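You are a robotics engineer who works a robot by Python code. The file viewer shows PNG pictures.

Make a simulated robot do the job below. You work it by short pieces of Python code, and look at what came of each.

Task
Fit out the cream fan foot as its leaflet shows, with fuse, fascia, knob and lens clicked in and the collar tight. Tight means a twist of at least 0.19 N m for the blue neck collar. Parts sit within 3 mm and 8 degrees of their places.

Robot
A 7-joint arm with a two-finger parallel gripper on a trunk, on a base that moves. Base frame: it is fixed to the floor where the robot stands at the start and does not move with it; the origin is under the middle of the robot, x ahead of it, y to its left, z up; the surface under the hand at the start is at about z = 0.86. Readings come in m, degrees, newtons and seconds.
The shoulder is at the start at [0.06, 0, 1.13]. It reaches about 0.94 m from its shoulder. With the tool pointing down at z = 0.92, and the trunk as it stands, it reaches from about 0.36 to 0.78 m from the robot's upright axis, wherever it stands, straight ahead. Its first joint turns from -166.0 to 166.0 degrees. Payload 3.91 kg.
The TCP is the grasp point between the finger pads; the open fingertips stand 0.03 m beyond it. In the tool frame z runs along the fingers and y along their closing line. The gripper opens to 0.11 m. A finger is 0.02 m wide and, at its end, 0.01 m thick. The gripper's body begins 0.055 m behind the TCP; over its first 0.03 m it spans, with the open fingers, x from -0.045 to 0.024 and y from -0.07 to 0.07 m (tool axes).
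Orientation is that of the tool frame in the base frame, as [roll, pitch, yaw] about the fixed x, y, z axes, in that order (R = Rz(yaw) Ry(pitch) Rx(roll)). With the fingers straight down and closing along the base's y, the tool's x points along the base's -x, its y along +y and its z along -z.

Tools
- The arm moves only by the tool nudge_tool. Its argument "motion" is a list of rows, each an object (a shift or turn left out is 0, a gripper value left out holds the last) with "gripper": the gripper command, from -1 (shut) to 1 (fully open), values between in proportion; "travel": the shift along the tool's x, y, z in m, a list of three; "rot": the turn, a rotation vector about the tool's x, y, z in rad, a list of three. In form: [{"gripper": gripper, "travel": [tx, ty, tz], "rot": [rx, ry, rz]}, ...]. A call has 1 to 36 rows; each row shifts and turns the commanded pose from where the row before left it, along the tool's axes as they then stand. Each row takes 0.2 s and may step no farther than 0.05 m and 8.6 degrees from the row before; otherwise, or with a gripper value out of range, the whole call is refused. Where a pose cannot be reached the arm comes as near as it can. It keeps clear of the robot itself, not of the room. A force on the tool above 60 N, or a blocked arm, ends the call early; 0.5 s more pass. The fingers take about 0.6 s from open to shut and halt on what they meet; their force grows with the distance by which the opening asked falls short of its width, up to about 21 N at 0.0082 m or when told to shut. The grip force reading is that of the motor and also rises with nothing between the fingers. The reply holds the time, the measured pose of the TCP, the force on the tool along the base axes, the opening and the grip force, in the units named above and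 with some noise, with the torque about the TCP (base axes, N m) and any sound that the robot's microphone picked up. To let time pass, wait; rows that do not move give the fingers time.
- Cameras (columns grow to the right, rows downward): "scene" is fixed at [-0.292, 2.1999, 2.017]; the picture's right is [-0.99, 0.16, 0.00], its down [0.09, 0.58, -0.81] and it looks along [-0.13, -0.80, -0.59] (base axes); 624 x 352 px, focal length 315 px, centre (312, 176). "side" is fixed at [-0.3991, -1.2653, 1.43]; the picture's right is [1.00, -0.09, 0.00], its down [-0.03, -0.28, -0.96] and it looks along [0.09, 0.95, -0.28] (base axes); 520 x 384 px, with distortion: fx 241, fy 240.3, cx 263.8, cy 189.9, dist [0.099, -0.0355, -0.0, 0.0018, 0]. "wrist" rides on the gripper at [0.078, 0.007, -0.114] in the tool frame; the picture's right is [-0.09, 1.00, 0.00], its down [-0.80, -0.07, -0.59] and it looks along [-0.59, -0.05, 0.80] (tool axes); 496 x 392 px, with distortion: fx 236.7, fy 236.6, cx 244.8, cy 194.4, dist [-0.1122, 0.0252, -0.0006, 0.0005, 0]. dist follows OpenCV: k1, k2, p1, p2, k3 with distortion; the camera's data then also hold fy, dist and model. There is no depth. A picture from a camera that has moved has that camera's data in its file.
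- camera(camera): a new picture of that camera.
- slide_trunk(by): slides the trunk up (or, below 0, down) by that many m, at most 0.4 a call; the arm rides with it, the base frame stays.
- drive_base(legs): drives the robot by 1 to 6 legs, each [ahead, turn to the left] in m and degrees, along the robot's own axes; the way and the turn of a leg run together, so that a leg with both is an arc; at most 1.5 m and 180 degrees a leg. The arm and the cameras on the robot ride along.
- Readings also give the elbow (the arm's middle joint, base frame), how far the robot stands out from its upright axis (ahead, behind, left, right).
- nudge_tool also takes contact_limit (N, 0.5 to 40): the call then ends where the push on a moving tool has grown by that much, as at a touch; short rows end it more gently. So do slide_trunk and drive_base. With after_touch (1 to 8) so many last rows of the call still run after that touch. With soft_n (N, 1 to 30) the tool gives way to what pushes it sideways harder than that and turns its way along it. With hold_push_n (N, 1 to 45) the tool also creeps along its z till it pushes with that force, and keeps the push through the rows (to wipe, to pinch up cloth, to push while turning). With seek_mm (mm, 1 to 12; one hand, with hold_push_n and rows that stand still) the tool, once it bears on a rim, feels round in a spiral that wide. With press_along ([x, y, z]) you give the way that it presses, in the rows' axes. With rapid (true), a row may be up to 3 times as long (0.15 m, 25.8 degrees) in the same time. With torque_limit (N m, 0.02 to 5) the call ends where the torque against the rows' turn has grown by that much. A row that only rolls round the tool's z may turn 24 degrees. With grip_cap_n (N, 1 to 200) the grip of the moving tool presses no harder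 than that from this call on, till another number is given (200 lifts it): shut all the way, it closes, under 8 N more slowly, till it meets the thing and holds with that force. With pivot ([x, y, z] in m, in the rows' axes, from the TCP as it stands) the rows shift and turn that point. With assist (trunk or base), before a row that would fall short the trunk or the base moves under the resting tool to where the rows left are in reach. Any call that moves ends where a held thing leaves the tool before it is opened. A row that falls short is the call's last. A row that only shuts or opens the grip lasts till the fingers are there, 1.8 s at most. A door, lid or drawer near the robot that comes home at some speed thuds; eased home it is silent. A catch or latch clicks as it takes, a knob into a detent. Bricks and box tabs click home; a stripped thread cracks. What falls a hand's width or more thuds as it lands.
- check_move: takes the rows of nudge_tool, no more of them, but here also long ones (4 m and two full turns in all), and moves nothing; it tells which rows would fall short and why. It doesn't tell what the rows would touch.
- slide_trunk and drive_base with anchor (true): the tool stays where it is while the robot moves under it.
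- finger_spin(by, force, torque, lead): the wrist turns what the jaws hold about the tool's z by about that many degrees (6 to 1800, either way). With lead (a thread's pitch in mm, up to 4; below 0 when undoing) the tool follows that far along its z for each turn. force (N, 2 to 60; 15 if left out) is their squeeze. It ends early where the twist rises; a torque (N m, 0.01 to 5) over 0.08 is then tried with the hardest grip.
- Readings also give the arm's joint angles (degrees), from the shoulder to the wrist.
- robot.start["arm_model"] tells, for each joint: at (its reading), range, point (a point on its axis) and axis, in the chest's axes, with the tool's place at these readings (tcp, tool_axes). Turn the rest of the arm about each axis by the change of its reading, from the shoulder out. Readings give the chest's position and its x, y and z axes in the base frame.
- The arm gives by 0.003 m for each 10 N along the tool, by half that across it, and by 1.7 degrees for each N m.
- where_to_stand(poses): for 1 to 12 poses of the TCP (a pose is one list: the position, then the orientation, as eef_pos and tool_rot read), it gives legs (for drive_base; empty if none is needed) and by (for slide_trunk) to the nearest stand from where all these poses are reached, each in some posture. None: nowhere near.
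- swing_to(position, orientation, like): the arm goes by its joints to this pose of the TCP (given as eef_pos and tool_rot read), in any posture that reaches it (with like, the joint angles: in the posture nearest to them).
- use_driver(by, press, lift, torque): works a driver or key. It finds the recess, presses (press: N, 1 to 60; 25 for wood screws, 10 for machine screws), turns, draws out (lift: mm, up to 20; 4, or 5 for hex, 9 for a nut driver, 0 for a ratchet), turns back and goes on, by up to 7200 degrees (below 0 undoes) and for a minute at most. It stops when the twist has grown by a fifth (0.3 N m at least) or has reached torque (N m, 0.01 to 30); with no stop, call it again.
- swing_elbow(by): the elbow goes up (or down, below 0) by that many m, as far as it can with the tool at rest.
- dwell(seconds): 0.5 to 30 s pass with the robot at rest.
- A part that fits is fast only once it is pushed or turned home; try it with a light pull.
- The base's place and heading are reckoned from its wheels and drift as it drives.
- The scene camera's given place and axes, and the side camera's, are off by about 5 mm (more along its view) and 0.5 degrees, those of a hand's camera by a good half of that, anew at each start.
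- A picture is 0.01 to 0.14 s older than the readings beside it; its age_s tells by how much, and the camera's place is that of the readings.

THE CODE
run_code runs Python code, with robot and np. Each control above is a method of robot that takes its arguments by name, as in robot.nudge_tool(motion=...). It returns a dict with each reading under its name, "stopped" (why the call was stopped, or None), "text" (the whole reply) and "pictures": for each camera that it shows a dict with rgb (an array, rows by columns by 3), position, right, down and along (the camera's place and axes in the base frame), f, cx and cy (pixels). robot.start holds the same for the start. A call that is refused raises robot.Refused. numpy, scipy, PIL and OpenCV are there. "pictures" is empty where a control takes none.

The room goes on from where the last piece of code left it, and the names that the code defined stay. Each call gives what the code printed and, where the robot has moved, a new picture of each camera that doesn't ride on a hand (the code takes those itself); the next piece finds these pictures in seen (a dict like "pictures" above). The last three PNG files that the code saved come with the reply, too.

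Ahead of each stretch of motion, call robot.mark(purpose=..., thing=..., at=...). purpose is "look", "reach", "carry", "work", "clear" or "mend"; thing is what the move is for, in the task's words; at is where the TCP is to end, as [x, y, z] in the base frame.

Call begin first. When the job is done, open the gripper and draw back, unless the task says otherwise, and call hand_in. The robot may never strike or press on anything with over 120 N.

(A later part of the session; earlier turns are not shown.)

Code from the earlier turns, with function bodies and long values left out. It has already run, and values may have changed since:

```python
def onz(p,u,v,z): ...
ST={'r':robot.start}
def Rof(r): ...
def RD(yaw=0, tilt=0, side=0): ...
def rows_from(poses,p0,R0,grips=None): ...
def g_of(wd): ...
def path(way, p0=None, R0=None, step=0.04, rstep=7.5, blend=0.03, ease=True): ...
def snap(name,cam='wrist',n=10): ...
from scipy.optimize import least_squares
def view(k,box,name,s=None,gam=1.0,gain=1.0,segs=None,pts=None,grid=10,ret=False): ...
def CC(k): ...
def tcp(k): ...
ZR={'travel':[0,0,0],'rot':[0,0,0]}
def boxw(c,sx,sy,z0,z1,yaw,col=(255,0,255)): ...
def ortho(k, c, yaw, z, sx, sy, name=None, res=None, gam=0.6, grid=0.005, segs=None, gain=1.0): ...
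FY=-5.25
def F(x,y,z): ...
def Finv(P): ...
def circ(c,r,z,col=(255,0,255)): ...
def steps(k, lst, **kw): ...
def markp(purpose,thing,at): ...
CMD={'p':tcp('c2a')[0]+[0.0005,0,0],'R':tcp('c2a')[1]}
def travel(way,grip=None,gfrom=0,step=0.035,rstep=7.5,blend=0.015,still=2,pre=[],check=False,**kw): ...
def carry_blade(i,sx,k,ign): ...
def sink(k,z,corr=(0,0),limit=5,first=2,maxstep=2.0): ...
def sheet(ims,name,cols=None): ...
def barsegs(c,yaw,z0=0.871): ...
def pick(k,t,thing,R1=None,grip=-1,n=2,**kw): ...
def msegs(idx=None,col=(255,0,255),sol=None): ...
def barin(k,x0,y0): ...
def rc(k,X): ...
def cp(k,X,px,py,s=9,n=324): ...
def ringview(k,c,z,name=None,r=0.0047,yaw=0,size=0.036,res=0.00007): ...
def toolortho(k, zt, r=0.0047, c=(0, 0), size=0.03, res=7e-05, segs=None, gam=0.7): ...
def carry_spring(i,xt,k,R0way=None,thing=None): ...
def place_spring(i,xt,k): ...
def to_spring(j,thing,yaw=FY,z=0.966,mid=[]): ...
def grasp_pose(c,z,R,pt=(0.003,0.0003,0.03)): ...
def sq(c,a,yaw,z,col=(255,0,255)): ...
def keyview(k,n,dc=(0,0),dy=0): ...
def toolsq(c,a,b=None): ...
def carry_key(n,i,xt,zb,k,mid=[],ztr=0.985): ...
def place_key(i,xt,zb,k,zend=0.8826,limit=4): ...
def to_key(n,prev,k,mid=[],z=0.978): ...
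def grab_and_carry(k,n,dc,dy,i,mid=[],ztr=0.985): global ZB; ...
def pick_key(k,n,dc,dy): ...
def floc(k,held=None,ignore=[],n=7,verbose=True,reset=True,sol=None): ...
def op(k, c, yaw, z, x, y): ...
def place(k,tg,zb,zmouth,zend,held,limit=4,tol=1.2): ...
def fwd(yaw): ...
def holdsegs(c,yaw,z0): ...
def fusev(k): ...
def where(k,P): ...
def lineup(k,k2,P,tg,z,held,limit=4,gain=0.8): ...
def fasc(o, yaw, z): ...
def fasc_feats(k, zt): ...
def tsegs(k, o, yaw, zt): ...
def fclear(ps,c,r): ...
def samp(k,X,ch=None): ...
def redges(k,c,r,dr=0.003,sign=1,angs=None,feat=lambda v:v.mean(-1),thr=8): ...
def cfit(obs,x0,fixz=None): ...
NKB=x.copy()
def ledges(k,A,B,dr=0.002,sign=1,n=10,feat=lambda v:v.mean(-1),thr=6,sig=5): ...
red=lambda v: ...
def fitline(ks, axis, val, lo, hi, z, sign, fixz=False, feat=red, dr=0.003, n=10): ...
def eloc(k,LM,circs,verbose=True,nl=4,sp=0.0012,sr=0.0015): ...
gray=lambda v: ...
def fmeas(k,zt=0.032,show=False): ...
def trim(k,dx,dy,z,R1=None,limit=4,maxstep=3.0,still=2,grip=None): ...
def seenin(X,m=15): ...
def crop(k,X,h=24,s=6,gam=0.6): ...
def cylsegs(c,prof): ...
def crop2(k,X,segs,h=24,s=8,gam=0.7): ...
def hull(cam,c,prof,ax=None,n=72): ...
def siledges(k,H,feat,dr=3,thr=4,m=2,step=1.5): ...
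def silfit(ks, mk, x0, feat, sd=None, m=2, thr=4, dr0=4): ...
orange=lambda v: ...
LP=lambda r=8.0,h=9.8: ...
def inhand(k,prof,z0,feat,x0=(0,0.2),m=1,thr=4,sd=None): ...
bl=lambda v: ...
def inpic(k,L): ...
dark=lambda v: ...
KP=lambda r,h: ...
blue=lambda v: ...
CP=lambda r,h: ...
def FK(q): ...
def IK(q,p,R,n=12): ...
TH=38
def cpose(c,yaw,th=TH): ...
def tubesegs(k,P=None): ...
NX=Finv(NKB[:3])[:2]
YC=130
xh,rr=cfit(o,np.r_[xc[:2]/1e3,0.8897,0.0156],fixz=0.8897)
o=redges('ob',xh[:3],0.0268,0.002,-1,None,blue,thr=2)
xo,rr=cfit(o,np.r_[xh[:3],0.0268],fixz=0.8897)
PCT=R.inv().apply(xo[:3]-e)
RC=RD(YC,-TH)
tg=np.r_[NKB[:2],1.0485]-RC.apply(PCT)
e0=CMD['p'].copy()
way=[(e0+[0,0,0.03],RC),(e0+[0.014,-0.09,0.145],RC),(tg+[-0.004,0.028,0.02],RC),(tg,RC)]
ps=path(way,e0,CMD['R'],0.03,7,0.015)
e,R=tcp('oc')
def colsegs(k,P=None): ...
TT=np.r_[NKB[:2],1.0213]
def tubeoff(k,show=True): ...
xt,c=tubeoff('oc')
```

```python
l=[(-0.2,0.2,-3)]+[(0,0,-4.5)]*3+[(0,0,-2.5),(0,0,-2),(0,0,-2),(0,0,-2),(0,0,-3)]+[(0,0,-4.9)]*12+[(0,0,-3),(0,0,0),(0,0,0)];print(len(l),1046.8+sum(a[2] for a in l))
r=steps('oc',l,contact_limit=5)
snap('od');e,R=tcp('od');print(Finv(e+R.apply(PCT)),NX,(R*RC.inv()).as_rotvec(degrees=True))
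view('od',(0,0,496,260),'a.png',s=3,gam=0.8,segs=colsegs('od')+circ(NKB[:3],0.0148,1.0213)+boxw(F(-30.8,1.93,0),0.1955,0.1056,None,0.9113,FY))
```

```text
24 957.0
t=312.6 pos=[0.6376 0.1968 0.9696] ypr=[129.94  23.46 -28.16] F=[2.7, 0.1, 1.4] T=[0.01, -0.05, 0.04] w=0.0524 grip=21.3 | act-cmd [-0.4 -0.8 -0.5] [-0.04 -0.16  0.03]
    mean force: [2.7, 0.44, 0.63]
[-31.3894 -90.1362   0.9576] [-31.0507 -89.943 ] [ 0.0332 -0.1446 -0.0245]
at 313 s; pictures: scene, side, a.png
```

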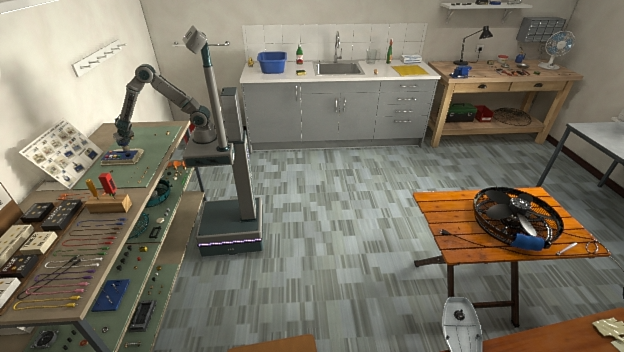

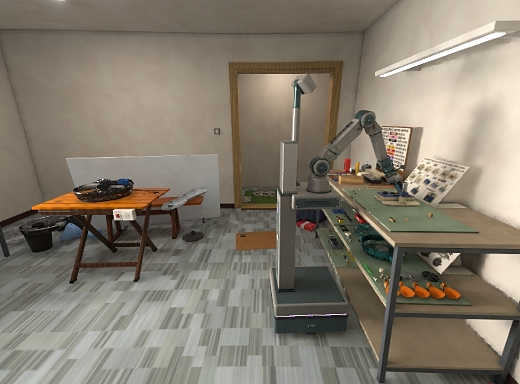

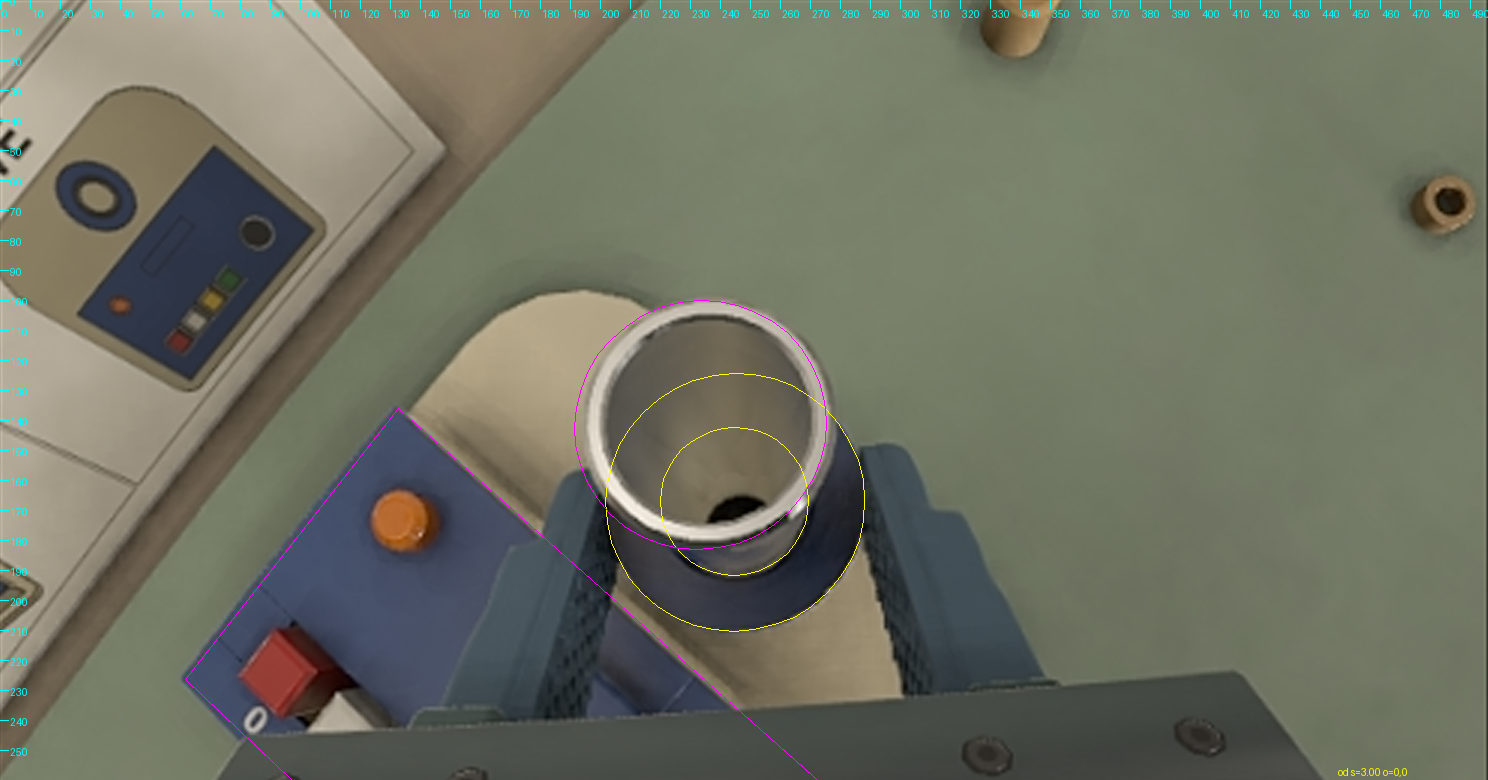

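```python
l=[(0.9,0.2,-2.5),(0,0,-3),(0,0,-2)]+[(0,0,-1.3)]*10+[(0,0,0),(0,0,0)];print(len(l),957.6+sum(a[2] for a in l))
r=steps('od',l,contact_limit=5)
snap('oe');e,R=tcp('oe');print(Finv(e+R.apply(PCT)),NX,(R*RC.inv()).as_rotvec(degrees=True));print(r['joint angles'])
view('oe',(100,40,400,260),'a.png',s=3,gam=0.8,segs=colsegs('oe')+circ(NKB[:3],0.0148,1.0213)+boxw(F(-30.8,1.93,0),0.1955,0.1056,None,0.9113,FY))
```

```text
15 937.1
t=314.9 pos=[0.6392 0.1979 0.9569] ypr=[129.99  23.24 -28.12] F=[0.6, 0.1, 1.3] T=[0.01, 0.02, 0.03] w=0.0525 grip=20.7 | act-cmd [0.4 0.4 7.5] [ 0.04  0.11 -0.03]
    stopped in row 9: the force on the tool changed by as much as was asked; the commanded pose now lies on the row's line, as far along as the tool got
[-29.9986 -88.6587   0.9448] [-31.0507 -89.943 ] [ 0.0468  0.0024 -0.0025]
[2.5, 37.6, 13.4, 115.6, -87.9, 38.1, -47.5]
at 315 s; pictures: scene, side, a.png
```

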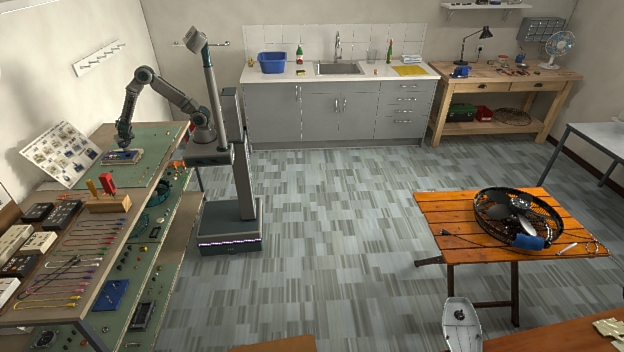

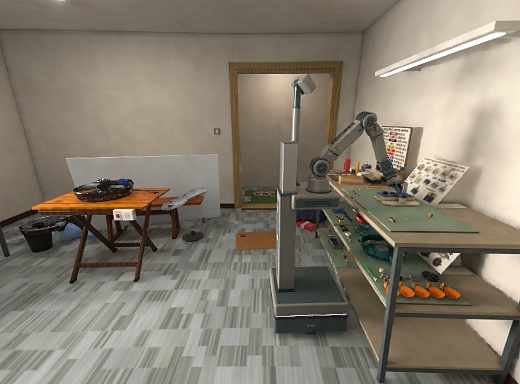

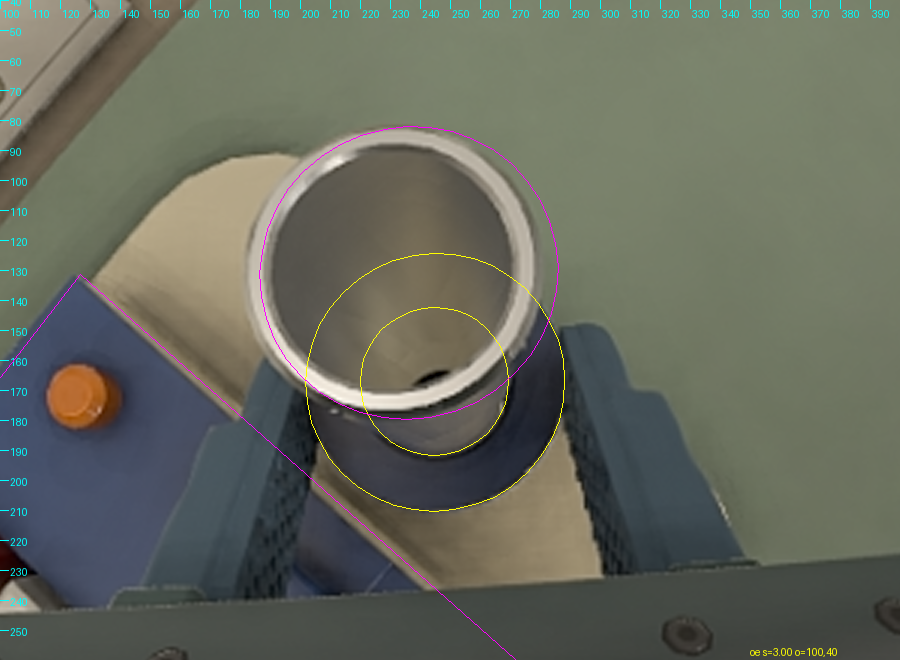

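```python
def yawof(R): y=R.apply([0,1,0]);return np.degrees(np.arctan2(-y[0],y[1]))
def axtorque(r,P=None):
    R=Rof(r);P=PCT if P is None else P;d=-R.apply(P);return np.array(r['torque'])+np.cross(d,r['ft_force'])
def swingrows(deg,U,lead=0.0,step=8.4,ease=(0.5,0.5)):
    # deg>0: clockwise from above; U: the up direction in the tool's axes
    n=int(np.ceil(abs(deg)/step+2-sum(ease)));w=np.ones(n);w[0]=ease[0];w[-1]=ease[1];a=w/w.sum()*deg
    return [{'travel':[float(x) for x in -U*lead*t/360],'rot':[float(x) for x in -U*np.radians(t)]} for t in a]
def pdo(rows,P,**kw):
    r=robot.nudge_tool(motion=rows,pivot=[float(x) for x in P],**kw);ST['r']=r;R=Rof(r);e=np.array(r['eef_pos']);CMD['p']=e;CMD['R']=R
    print(f"t={r['clock']} collar",Finv(e+R.apply(P)).round(4),'yaw',yawof(R).round(1),'up',R.inv().apply([0,0,1]).round(3),'F',r['ft_force'],'Taxis',axtorque(r,P).round(3),'w',r['gripper_width'],'q',r['joint angles'])
    for l in r['text'].split('\n'):
        if not l.startswith(('clock','eef_pos','tool_rot','ft_force','torque:','gripper_width','finger_force','elbow','trunk travel','robot x','stands out','chest','joint angles','joints allow')): print('   ',l)
    return r
UC=np.array([np.sin(np.radians(TH)),0,-np.cos(np.radians(TH))])
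rows=swingrows(110,UC)+[dict(ZR)]*2
markp('work','blue neck collar',cpose(np.r_[NKB[:2],0.936],-120)[0])
r=pdo(rows,PCT,hold_push_n=3,press_along=[float(x) for x in -UC],torque_limit=0.2)
snap('of');view('of',(0,0,496,260),'a.png',s=2.5,gam=0.8,segs=colsegs('of')[:0]+circ(NKB[:3],0.0148,1.0213)+boxw(F(-30.8,1.93,0),0.1955,0.1056,None,0.9113,FY))
```

```text
t=318.4 collar [-29.438  -90.9982   0.9433] yaw 20.0 up [ 0.618  0.004 -0.786] F [-0.7, 0.5, 2.1] Taxis [-0.005 -0.06   0.011] w 0.0525 q [3.4, 64.0, 10.0, 57.2, -20.2, 96.5, -14.0]
    mean force: [-0.26, 1.39, 2.42]
at 318 s; pictures: scene, side, a.png
```

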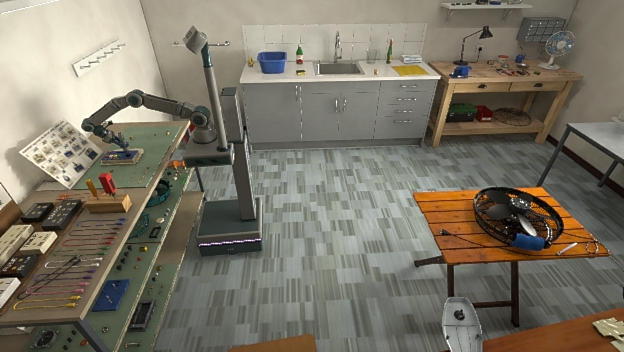

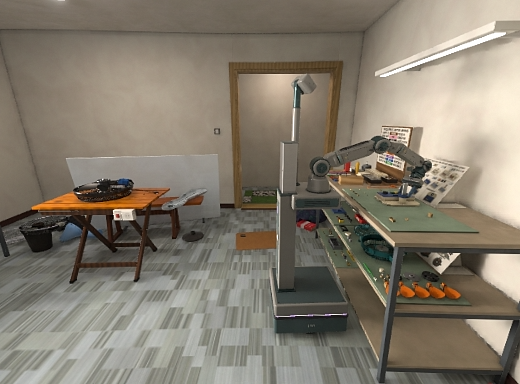

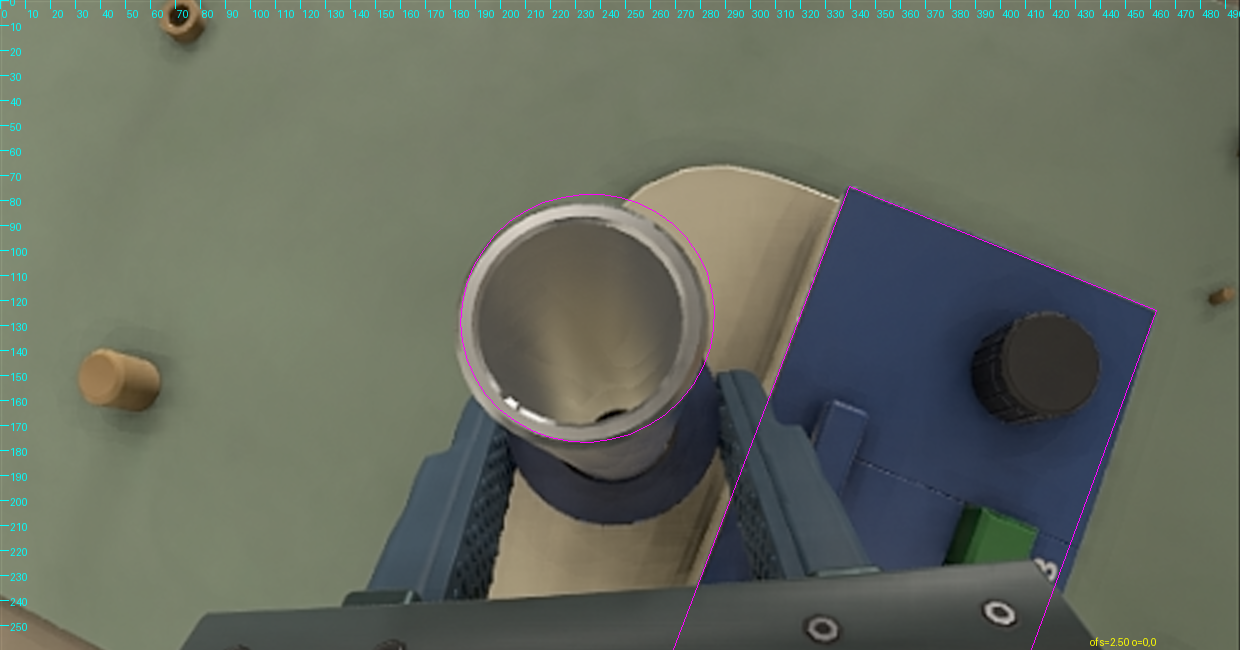

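```python
def tubedist(k,r_true=0.0123):
    # depth of the tube's top under the camera, from its inner edge
    cam=CC(k);best=None;x=np.r_[NKB[:2],1.0213,r_true]
    for it in range(3):
        o=redges(k,x[:3],x[3],0.0025 if it==0 else 0.001,0,None,gray,thr=6);x,rr=cfit(o,x,fixz=1.0213)
    D=(cam['position'][2]-1.0213)*r_true/x[3];e,R=tcp(k);c=e+R.apply(PCT)
    zc=1.0213+D-(cam['position'][2]-c[2]);print(k,'r',(x[3]*1e3).round(2),'med',np.median(np.abs(rr)).round(2),'n',len(o),'collar top by tube',zc.round(4),'by reading',c[2].round(4));return zc,x
for k in ['od','oe','of']: tubedist(k)
rows=swingrows(140,UC)+[dict(ZR)]*2
print(robot.check_move(motion=rows_from([cpose(np.r_[NKB[:2],0.937],y) for y in np.arange(12,-125,-8)],CMD['p'],CMD['R']))['text'])
r=pdo(rows,PCT,hold_push_n=3,press_along=[float(x) for x in -UC],torque_limit=0.2)
snap('og');tubedist('og');view('og',(0,0,496,260),'a.png',s=2.5,gam=0.8,segs=circ(NKB[:3],0.0123,1.0213)+boxw(F(-30.8,1.93,0),0.1955,0.1056,None,0.9113,FY))
```

```text
od r 13.18 med 0.36 n 43 collar top by tube 0.9522 by reading 0.9576
oe r 13.27 med 0.24 n 43 collar top by tube 0.9397 by reading 0.9448
of r 12.27 med 0.19 n 45 collar top by tube 0.9434 by reading 0.9432
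every row is in reach
t=322.8 collar [-30.6198 -90.7726   0.942 ] yaw -120.2 up [ 0.618  0.003 -0.786] F [-0.5, 1.1, 0.2] Taxis [-0.116 -0.234  0.044] w 0.0525 q [25.8, 42.2, 8.8, 104.8, 53.8, 40.9, 54.0]
    mean force: [-0.42, 1.06, 3.05]
og r 12.08 med 0.08 n 45 collar top by tube 0.9423 by reading 0.9411
at 323 s; pictures: scene, side, a.png
```

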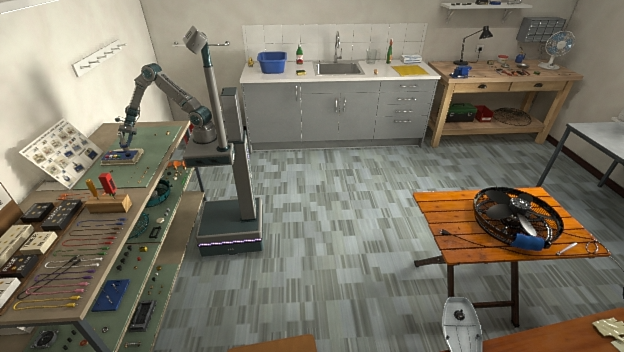

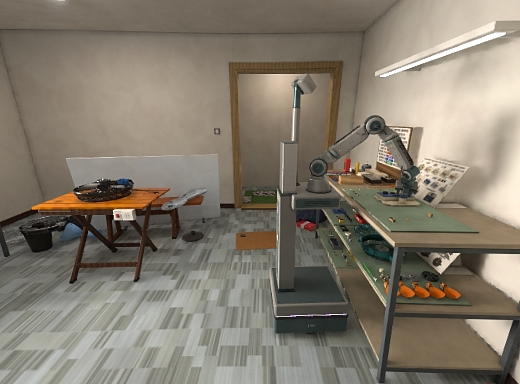

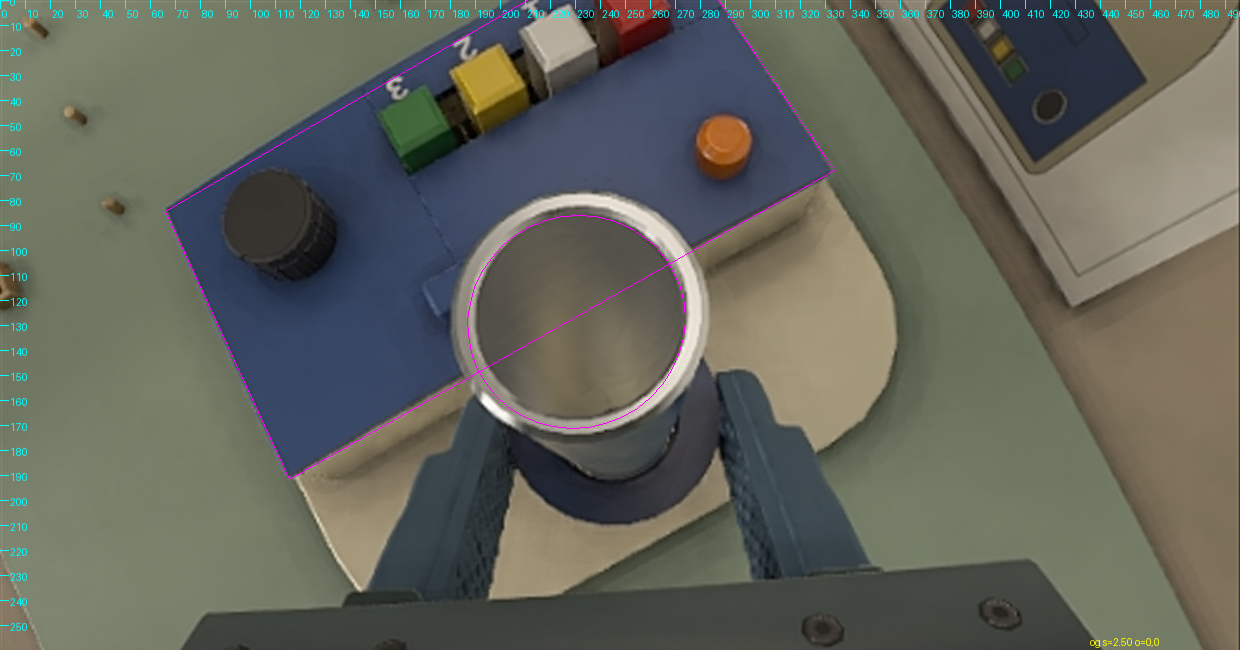

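```python
LV=[(1,-124.98,-85,22,0.88193,1,red),(0,-142.6,-70,40,0.8805,1,red),(0,81.0,-70,40,0.8805,-1,red),(0,-128.65,-45,45,0.9113,1,bl),(0,67.0,-45,45,0.9113,-1,bl),(1,-50.85,-125,62,0.9113,1,bl),(1,54.72,-125,62,0.9113,-1,bl)]
def colarc(k,z):
    e,R=tcp(k);y=yawof(R);c=np.r_[(e+R.apply(PCT))[:2],z];angs=y+np.arange(-62,63,4)
    for it in range(3):
        o=redges(k,c,0.0268,0.004 if it==0 else 0.0015,-1,angs,bl,thr=3);cam=CC(k);Q=np.array([onz(cam,*a[1],z)[:2] for a in o])
        s=least_squares(lambda x:(np.linalg.norm(Q-x,axis=1)-0.0268)*1e3,c[:2],x_scale=0.001,loss='soft_l1',f_scale=0.15);c[:2]=s.x
    P=R.inv().apply(c-e);print(k,'arc n',len(o),'med',np.median(np.abs(s.fun)).round(2),'collar in the tool',(P*1e3).round(2),'foot',Finv(c).round(3));return c,P
for k,z in (('oe',0.9448),('of',0.9432),('og',0.9415)): colarc(k,z)
markp('reach','blue neck collar',cpose(np.r_[NKB[:2],0.935],135)[0])
rows=[{'gripper':g_of(0.065)}]+swingrows(-255,UC,lead=-0.0012)+[dict(ZR)]*2;print(len(rows),sum(np.array(a.get('travel',[0,0,0])) for a in rows)@UC)
```

```text
oe arc n 29 med 0.1 collar in the tool [ 5.18  0.12 19.34] foot [-29.947 -88.799   0.945]
of arc n 29 med 0.09 collar in the tool [ 5.24  0.08 19.47] foot [-30.351 -90.778   0.943]
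og arc n 29 med 0.1 collar in the tool [ 5.51  0.07 19.21] foot [-30.929 -89.004   0.942]
35 -0.00085
at 323 s; pictures: none, as the robot has not moved
```

```python
rows=[{'gripper':g_of(0.065)}]+swingrows(-255,UC,lead=0.0017)+[dict(ZR)]*2
r=pdo(rows,PCT)
snap('oh');c,P=colarc('oh',0.9415);eloc('oh',inpic('oh',LV),[]);c,P=colarc('oh',0.9415)
view('oh',(0,0,496,260),'a.png',s=2.5,gam=0.8,segs=circ(c,0.0268,c[2])+boxw(F(-30.8,1.93,0),0.1955,0.1056,None,0.9113,FY))
```

```text
t=330.2 collar [-30.411  -91.8502   0.941 ] yaw 134.8 up [ 0.614  0.004 -0.789] F [0.1, 0.5, -0.3] Taxis [ 0.001 -0.022  0.023] w 0.0652 q [0.0, 36.8, 9.0, 117.3, -92.2, 33.1, -46.8]
    mean force: [0.53, -0.29, 0.22]
oh arc n 32 med 0.1 collar in the tool [ 5.09 -0.44 19.19] foot [-31.47  -89.727   0.942]
eloc oh: n=23 med=0.15 corr [ 0.79  0.2  -0.76] [-0.03 -0.04  0.08] sd [0.48 0.28 0.47] foot [-42.9592 -79.6431   0.9528] [134.97  25.56 -25.98]
    {0: -0.14, 1: -0.34, 2: 0.06, 3: -0.02}
oh arc n 32 med 0.12 collar in the tool [ 5.57 -0.37 18.63] foot [-30.595 -89.56    0.942]
at 330 s; pictures: scene, side, a.png
```

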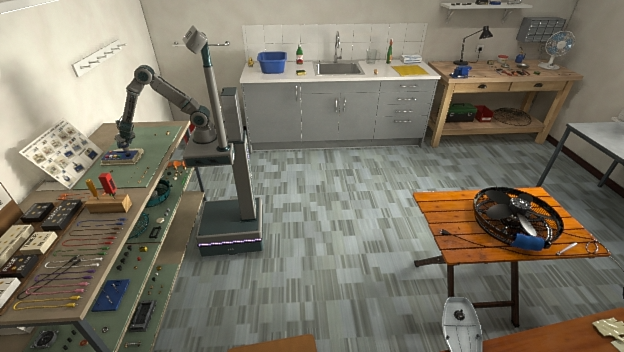

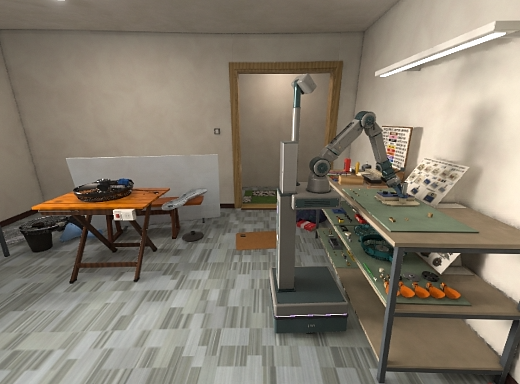

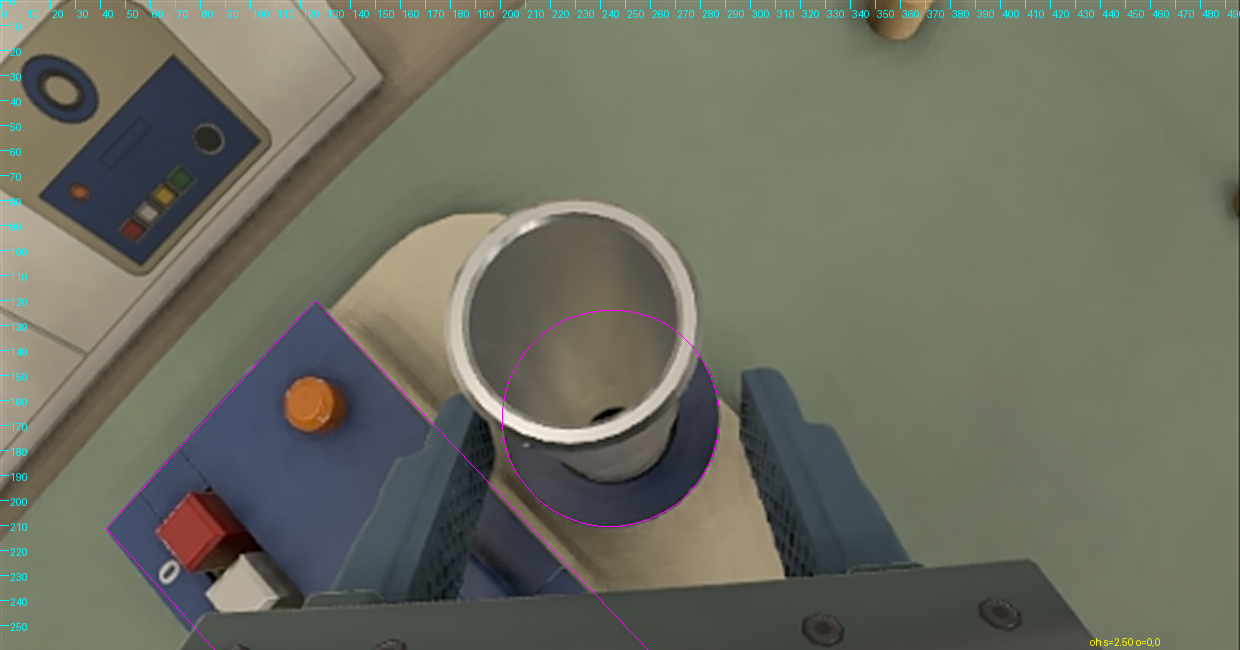

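```python
def stroke(P,deg,lim=0.13,cap=11,step=8.4):
    markp('work','blue neck collar',cpose(np.r_[NKB[:2],0.932],135-deg)[0])
    r=pdo([{'gripper':-1}],P,grip_cap_n=cap);print(r['finger_force'])
    return pdo(swingrows(deg,UC,step=step)+[dict(ZR)]*2,P,hold_push_n=2.5,press_along=[float(x) for x in -UC],torque_limit=lim)
P2=np.array([0.0053,0.0001,0.0190])
r=stroke(P2,255)
snap('oi');eloc('oi',inpic('oi',LV),[]);e,R=tcp('oi');print(Finv(e+R.apply(P2)));tubedist('oi');colarc('oi',(e+R.apply(P2))[2])
view('oi',(0,0,496,260),'a.png',s=2.5,gam=0.8,segs=boxw(F(-30.8,1.93,0),0.1955,0.1056,None,0.9113,FY))
```

```text
t=331.3 collar [-30.1912 -91.5254   0.9411] yaw 134.7 up [ 0.61   0.001 -0.792] F [1.5, 0.6, 0.2] Taxis [-0.025  0.05   0.006] w 0.0538 q [0.1, 36.7, 9.1, 117.2, -92.1, 32.8, -46.9]
    mean force: [0.14, 0.45, -0.06]
10.0
t=338.3 collar [-29.9763 -90.8336   0.9402] yaw -120.3 up [ 0.617  0.001 -0.787] F [0.0, 0.2, 3.4] Taxis [ 0.041 -0.082 -0.012] w 0.0531 q [23.8, 42.4, 6.1, 104.9, 56.2, 41.7, 52.4]
    mean force: [1.23, 1.16, 3.4]
eloc oi: n=51 med=0.20 corr [0.61 1.05 0.11] [-0.11 -0.12  0.14] sd [0.34 0.25 0.14] foot [ -37.5302 -103.7371    0.951 ] [-120.02   18.22   32.13]
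    {0: -0.15, 1: 0.04, 2: -0.11, 3: 0.21, 4: -0.17, 5: -0.21, 6: 0.41}
[-30.7    -89.3852   0.9393]
oi r 12.15 med 0.1 n 45 collar top by tube 0.9396 by reading 0.9389
oi arc n 30 med 0.06 collar in the tool [ 5.42  0.2  19.1 ] foot [-30.545 -89.284   0.939]
at 338 s; pictures: scene, side, a.png
```

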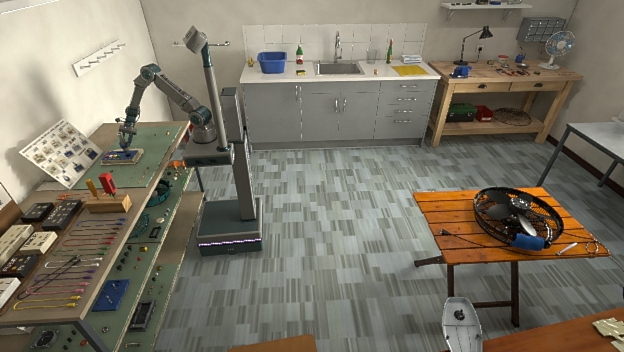

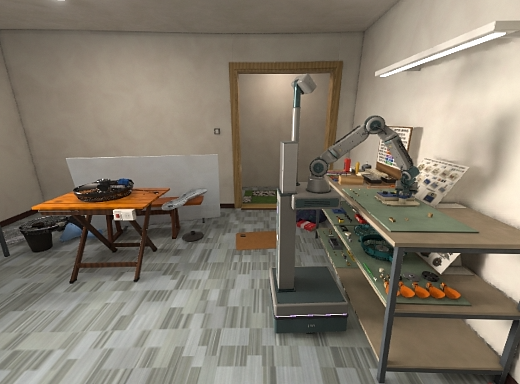

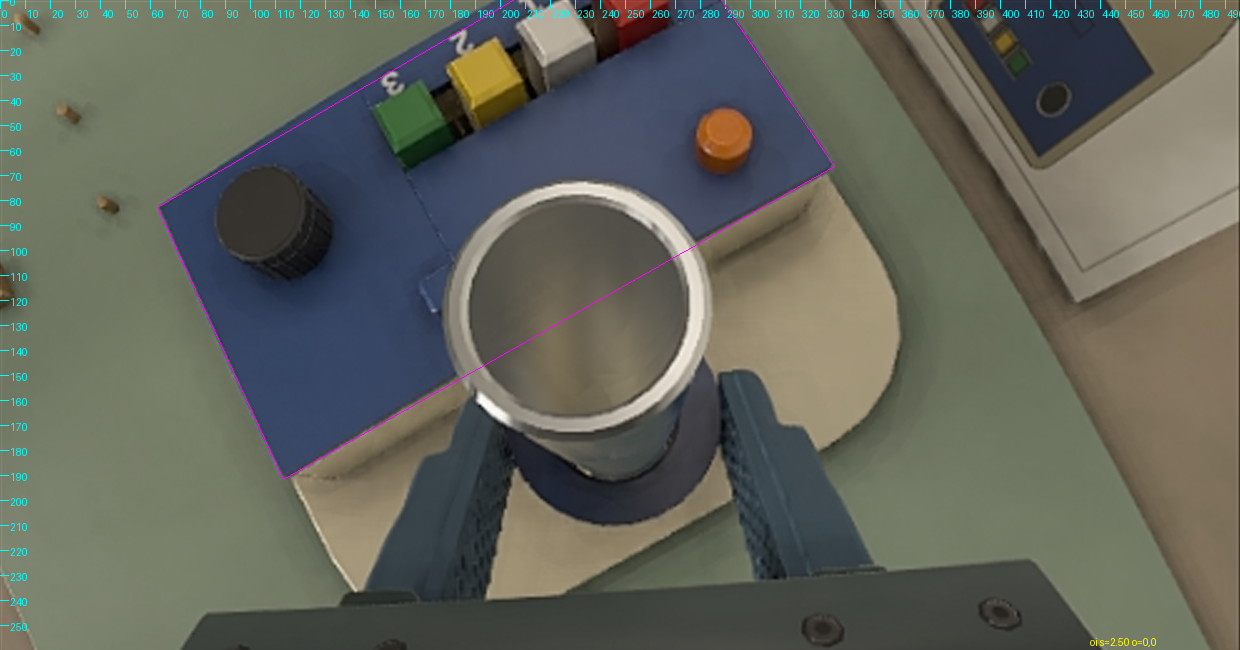

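```python
def back(P,deg,name,z,up=0.0012):
    markp('reach','blue neck collar',cpose(np.r_[NKB[:2],z-0.0065],135)[0])
    r=pdo([{'gripper':g_of(0.065)}]+swingrows(-deg,UC,lead=up*360/deg)+[dict(ZR)]*2,P)
    snap(name);c,Pn=colarc(name,z);return Pn
Pn=back(P2,255,'oj',0.9393)
if abs(Pn[1]-0.0001)<0.0012 and np.linalg.norm(Pn-P2)<0.0025:
    r=stroke(P2,255)
    snap('ok');eloc('ok',inpic('ok',LV),[]);e,R=tcp('ok');print(Finv(e+R.apply(P2)));tubedist('ok');colarc('ok',(e+R.apply(P2))[2])
    view('ok',(0,0,496,260),'a.png',s=2.5,gam=0.8,segs=boxw(F(-30.8,1.93,0),0.1955,0.1056,None,0.9113,FY))
```

```text
t=345.7 collar [-31.3986 -91.5733   0.9388] yaw 135.1 up [ 0.612  0.001 -0.791] F [-0.1, -1.0, -0.4] Taxis [ 0.027 -0.026  0.002] w 0.0655 q [-3.5, 36.7, 4.5, 117.5, -92.3, 30.2, -45.7]
    mean force: [0.02, 0.18, -0.47]
oj arc n 32 med 0.08 collar in the tool [ 4.97 -0.78 18.88] foot [-29.958 -89.782   0.939]
t=346.7 collar [-31.2412 -91.2731   0.9384] yaw 135.0 up [ 0.612 -0.    -0.791] F [3.0, 1.4, -0.6] Taxis [-0.023  0.059 -0.019] w 0.053 q [-3.6, 36.7, 4.5, 117.4, -92.0, 30.3, -45.9]
    mean force: [0.41, 0.39, 0.08]
10.1
t=353.7 collar [-29.4563 -89.9127   0.936 ] yaw -120.2 up [ 0.621 -0.    -0.784] F [2.1, 2.0, 2.5] Taxis [ 0.002 -0.055  0.043] w 0.0528 q [21.9, 42.6, 3.6, 104.8, 58.4, 43.0, 50.7]
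    mean force: [2.48, 1.59, 2.99]
eloc ok: n=52 med=0.16 corr [ 0.42  1.6  -0.04] [-0.13 -0.07  0.09] sd [0.34 0.23 0.14] foot [ -37.3931 -103.4016    0.9479] [-119.93   18.22   32.36]
    {0: -0.08, 1: 0.21, 2: -0.05, 3: 0.06, 4: -0.15, 5: -0.18, 6: 0.37}
[-30.5815 -88.9945   0.9362]
ok r 12.17 med 0.11 n 45 collar top by tube 0.9365 by reading 0.9358
ok arc n 29 med 0.1 collar in the tool [ 5.16  0.18 18.89] foot [-30.586 -89.196   0.936]
at 354 s; pictures: scene, side, a.png
```

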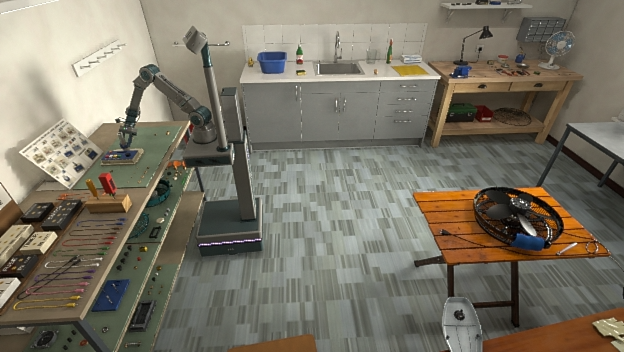

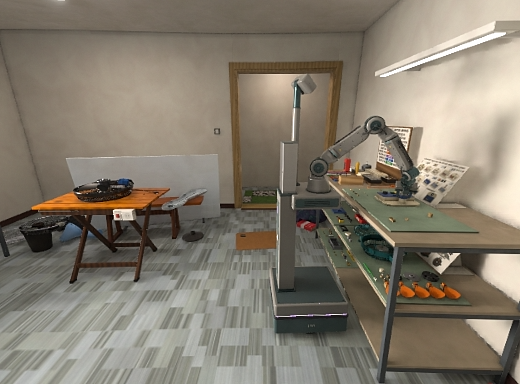

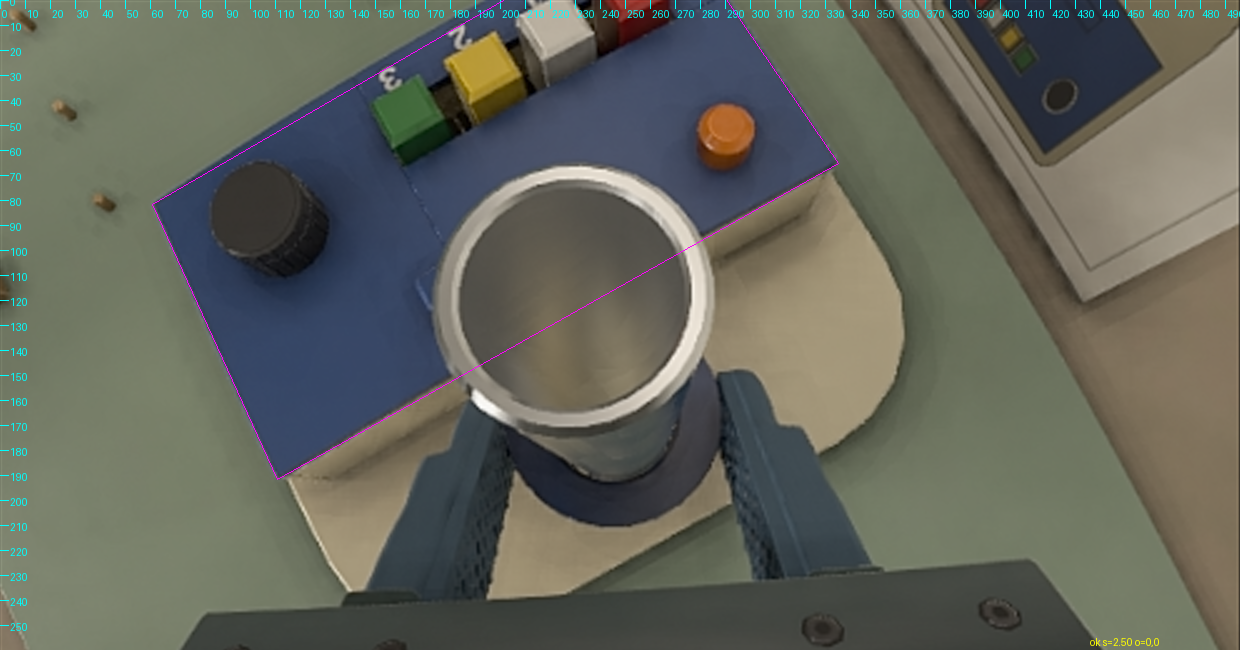

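```python
markp('reach','blue neck collar',cpose(np.r_[NKB[:2],0.93],135)[0])
rows=swingrows(-255,UC,lead=0.0012*360/255);rows[0]['travel']=[float(x) for x in np.array(rows[0]['travel'])+CMD['R'].inv().apply([0.0006,0.0005,0])]
r=pdo([{'gripper':g_of(0.065)}]+rows+[dict(ZR)]*2,P2)
snap('ol');c,Pn=colarc('ol',0.9362)
if abs(Pn[1]-0.0001)<0.0012 and np.linalg.norm(Pn-P2)<0.0025:
    r=stroke(P2,180,step=5.6)
    snap('om');eloc('om',inpic('om',LV),[]);e,R=tcp('om');print(Finv(e+R.apply(P2)));tubedist('om');colarc('om',(e+R.apply(P2))[2])
    view('om',(0,0,496,260),'a.png',s=2.5,gam=0.8,segs=boxw(F(-30.8,1.93,0),0.1955,0.1056,None,0.9113,FY))
```

```text
t=361.5 collar [-29.952  -89.0918   0.9344] yaw 135.0 up [ 0.613  0.004 -0.79 ] F [0.2, 0.2, -0.5] Taxis [-0.028 -0.003  0.006] w 0.0648 q [-6.6, 37.1, 1.2, 117.2, -91.3, 28.9, -45.5]
    mean force: [0.22, -0.04, 0.08]
ol arc n 32 med 0.1 collar in the tool [ 6.09  1.23 18.86] foot [-30.673 -88.766   0.936]
t=362.8 collar [-30.4927 -90.3409   0.9355] yaw 135.0 up [ 0.61   0.006 -0.792] F [-0.4, 0.4, 0.1] Taxis [-0.204  0.036  0.05 ] w 0.0534 q [-6.4, 37.1, 1.2, 117.2, -91.3, 28.6, -45.6]
    mean force: [-0.2, -0.85, 0.07]
10.2
t=370.1 collar [-30.4268 -90.9602   0.9335] yaw -45.1 up [ 0.62   0.003 -0.785] F [-1.2, -1.2, 2.9] Taxis [ 0.001 -0.046  0.033] w 0.0536 q [12.6, 62.0, 1.4, 62.4, 17.6, 89.4, 25.7]
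    mean force: [-0.73, -1.47, 3.04]
eloc om: n=41 med=0.19 corr [-0.11 -0.19 -0.56] [ 0.01 -0.01  0.03] sd [0.33 0.28 0.15] foot [-18.689  -99.9423   0.9454] [-45.04 -25.73  26.1 ]
    {0: -0.28, 1: -0.1, 3: 0.19, 4: -0.06, 5: 0.11, 6: 0.14}
[-30.8043 -89.629    0.9337]
om r 11.86 med 0.04 n 45 collar top by tube 0.9355 by reading 0.9334
om arc n 30 med 0.07 collar in the tool [ 5.33  0.15 19.02] foot [-30.803 -89.567   0.934]
at 370 s; pictures: scene, side, a.png
```

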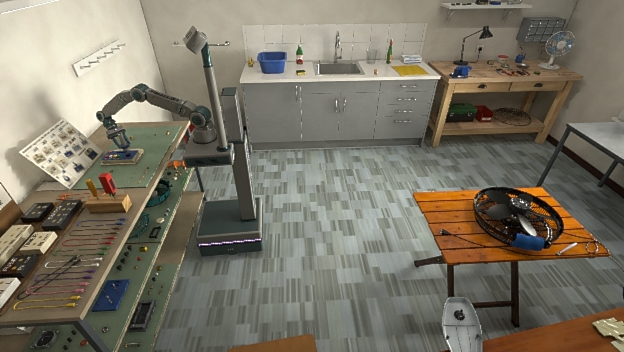

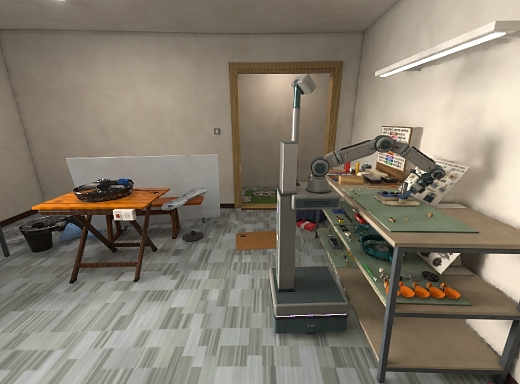

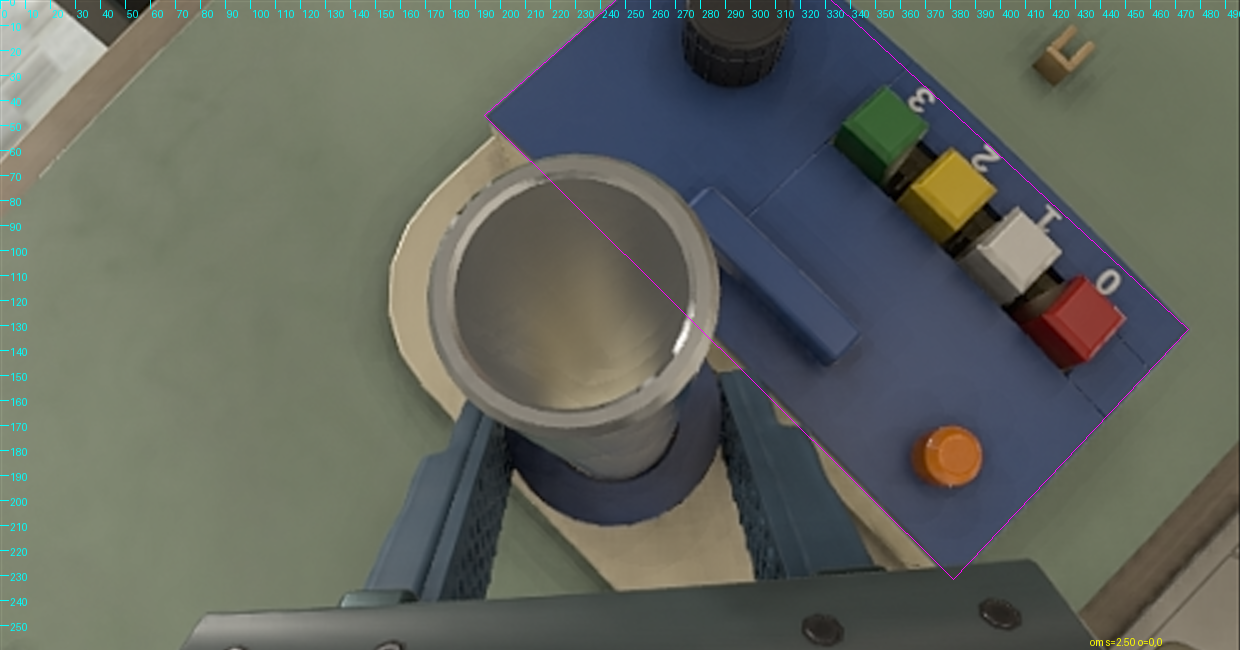

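```python
r=pdo(swingrows(82,UC,step=4.2)+[dict(ZR)]*2,P2,hold_push_n=2.5,press_along=[float(x) for x in -UC],torque_limit=0.13)
snap('on');eloc('on',inpic('on',LV),[]);e,R=tcp('on');print(Finv(e+R.apply(P2)));tubedist('on');colarc('on',(e+R.apply(P2))[2])
view('on',(0,0,496,260),'a.png',s=2.5,gam=0.8,segs=boxw(F(-30.8,1.93,0),0.1955,0.1056,None,0.9113,FY))
```

```text
t=374.9 collar [-30.5212 -91.0723   0.9334] yaw -127.4 up [ 0.618 -0.    -0.786] F [0.3, -1.9, 3.0] Taxis [-0.006  0.043  0.012] w 0.0536 q [20.9, 41.3, 3.0, 108.4, 65.6, 38.4, 50.0]
    mean force: [0.1, -1.21, 2.12]
eloc on: n=51 med=0.12 corr [ 0.87 -0.05  0.04] [-0.12 -0.13  0.15] sd [0.34 0.23 0.14] foot [ -39.2643 -102.764     0.9447] [-127.11   22.03   29.4 ]
    {0: -0.09, 1: 0.12, 2: -0.13, 3: 0.1, 4: -0.12, 5: -0.09, 6: 0.35}
[-30.7358 -89.3364   0.933 ]
on r 12.16 med 0.09 n 45 collar top by tube 0.9333 by reading 0.9327
on arc n 30 med 0.09 collar in the tool [ 5.27  0.17 18.98] foot [-30.697 -89.398   0.933]
at 375 s; pictures: scene, side, a.png
```

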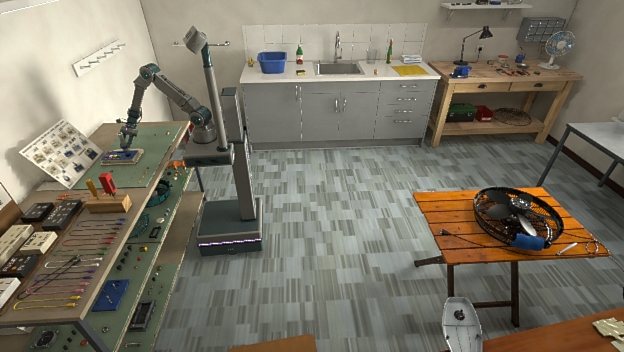

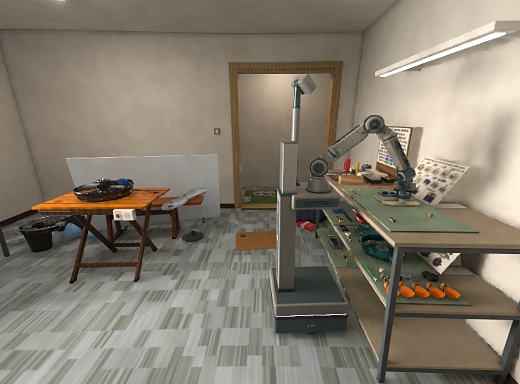

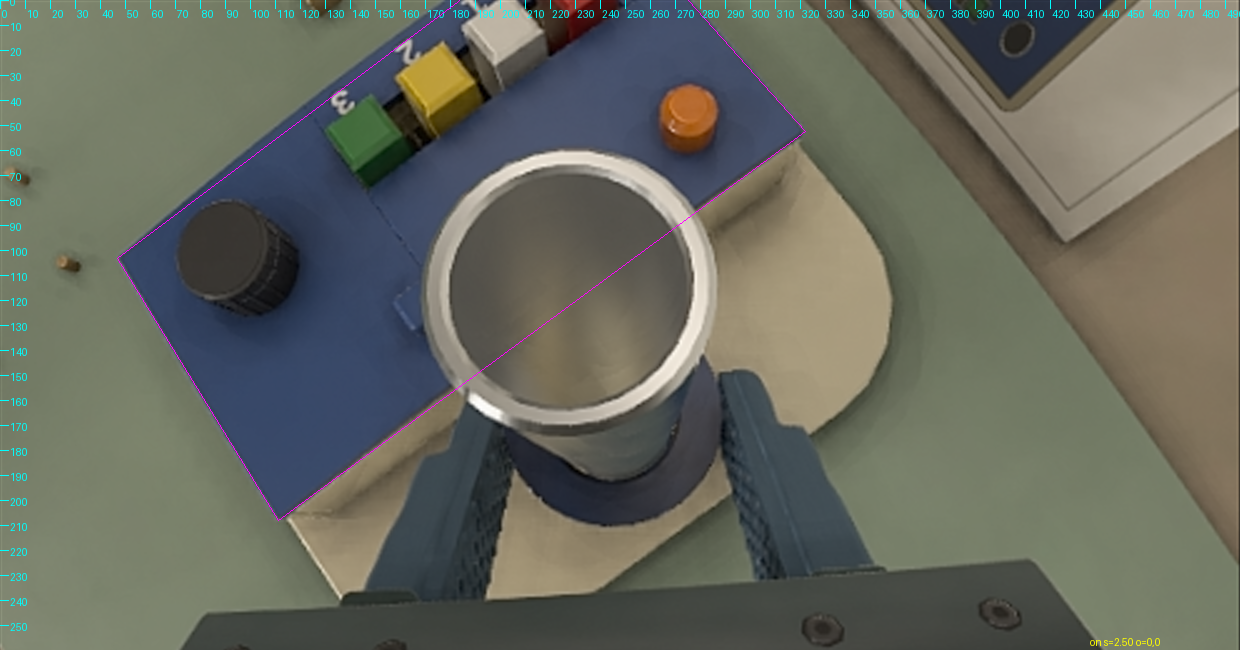

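```python
markp('reach','blue neck collar',cpose(np.r_[NKB[:2],0.927],73)[0])
rows=swingrows(-200,UC,lead=0.0016*360/200)
r=pdo([{'gripper':g_of(0.065)}]+rows+[dict(ZR)]*2,P2)
snap('oo');eloc('oo',inpic('oo',LV),[]);c,Pn=colarc('oo',0.933)
if abs(Pn[1]-0.0001)<0.0013 and np.linalg.norm(Pn-P2)<0.003:
    P3=np.array([Pn[0],0.0001,Pn[2]])
    markp('work','blue neck collar',cpose(np.r_[NKB[:2],0.926],-40)[0])
    r=pdo([{'gripper':-1}],P3,grip_cap_n=11)
    r=pdo(swingrows(130,UC,step=4.0)+[dict(ZR)]*2,P3,hold_push_n=2.5,press_along=[float(x) for x in -UC],torque_limit=0.13)
    snap('op');eloc('op',inpic('op',LV),[]);e,R=tcp('op');print(Finv(e+R.apply(P3)));tubedist('op');colarc('op',(e+R.apply(P3))[2])
    view('op',(0,0,496,260),'a.png',s=2.5,gam=0.8,segs=boxw(F(-30.8,1.93,0),0.1955,0.1056,None,0.9113,FY))
```

```text
t=380.9 collar [-28.9323 -91.1478   0.9357] yaw 73.0 up [ 0.616  0.004 -0.788] F [0.0, -0.5, 0.7] Taxis [ 0.036 -0.023 -0.002] w 0.0655 q [-6.6, 51.6, 4.5, 84.7, -40.7, 68.5, -41.6]
    mean force: [0.14, 0.08, 0.21]
eloc oo: n=16 med=0.09 corr [-1.2  -1.14 -0.02] [-0.02  0.02  0.02] sd [0.45 0.29 0.6 ] foot [-26.7894 -75.0239   0.946 ] [ 73.28 -10.73 -35.8 ]
    {0: -0.05, 1: 0.0, 2: -0.02, 3: 0.06}
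oo arc n 32 med 0.1 collar in the tool [ 4.07  1.06 19.6 ] foot [-31.049 -89.713   0.933]
t=381.9 collar [-30.3642 -91.072    0.9345] yaw 72.6 up [ 0.617  0.01  -0.787] F [-2.8, 0.0, 0.3] Taxis [-0.026 -0.048  0.021] w 0.0519 q [-6.6, 51.7, 4.5, 84.6, -40.6, 68.7, -41.6]
    mean force: [-1.15, 0.29, 0.19]
t=385.0 collar [-30.711  -91.583    0.9325] yaw 29.7 up [ 0.617  0.008 -0.787] F [-0.4, 0.1, 1.4] Taxis [ 0.049  0.006 -0.176] w 0.0519 q [-1.8, 62.5, 2.4, 61.2, -18.8, 91.2, -22.9]
    stopped in row 13: the torque grew by the amount asked; the commanded pose is now the measured one
eloc op: n=29 med=0.07 corr [-0.19  0.16 -0.98] [ 0.   -0.01  0.03] sd [0.34 0.26 0.26] foot [-18.4285 -80.9686   0.9453] [ 30.12 -32.61 -17.42]
    {0: -0.04, 1: 0.02, 2: 0.03, 3: -0.02, 4: 0.02}
[-31.0851 -89.5535   0.9324]
op r 13.11 med 0.18 n 44 collar top by tube 0.9297 by reading 0.9333
op arc n 29 med 0.06 collar in the tool [ 4.13  0.08 19.65] foot [-31.135 -89.607   0.932]
at 385 s; pictures: scene, side, a.png
```

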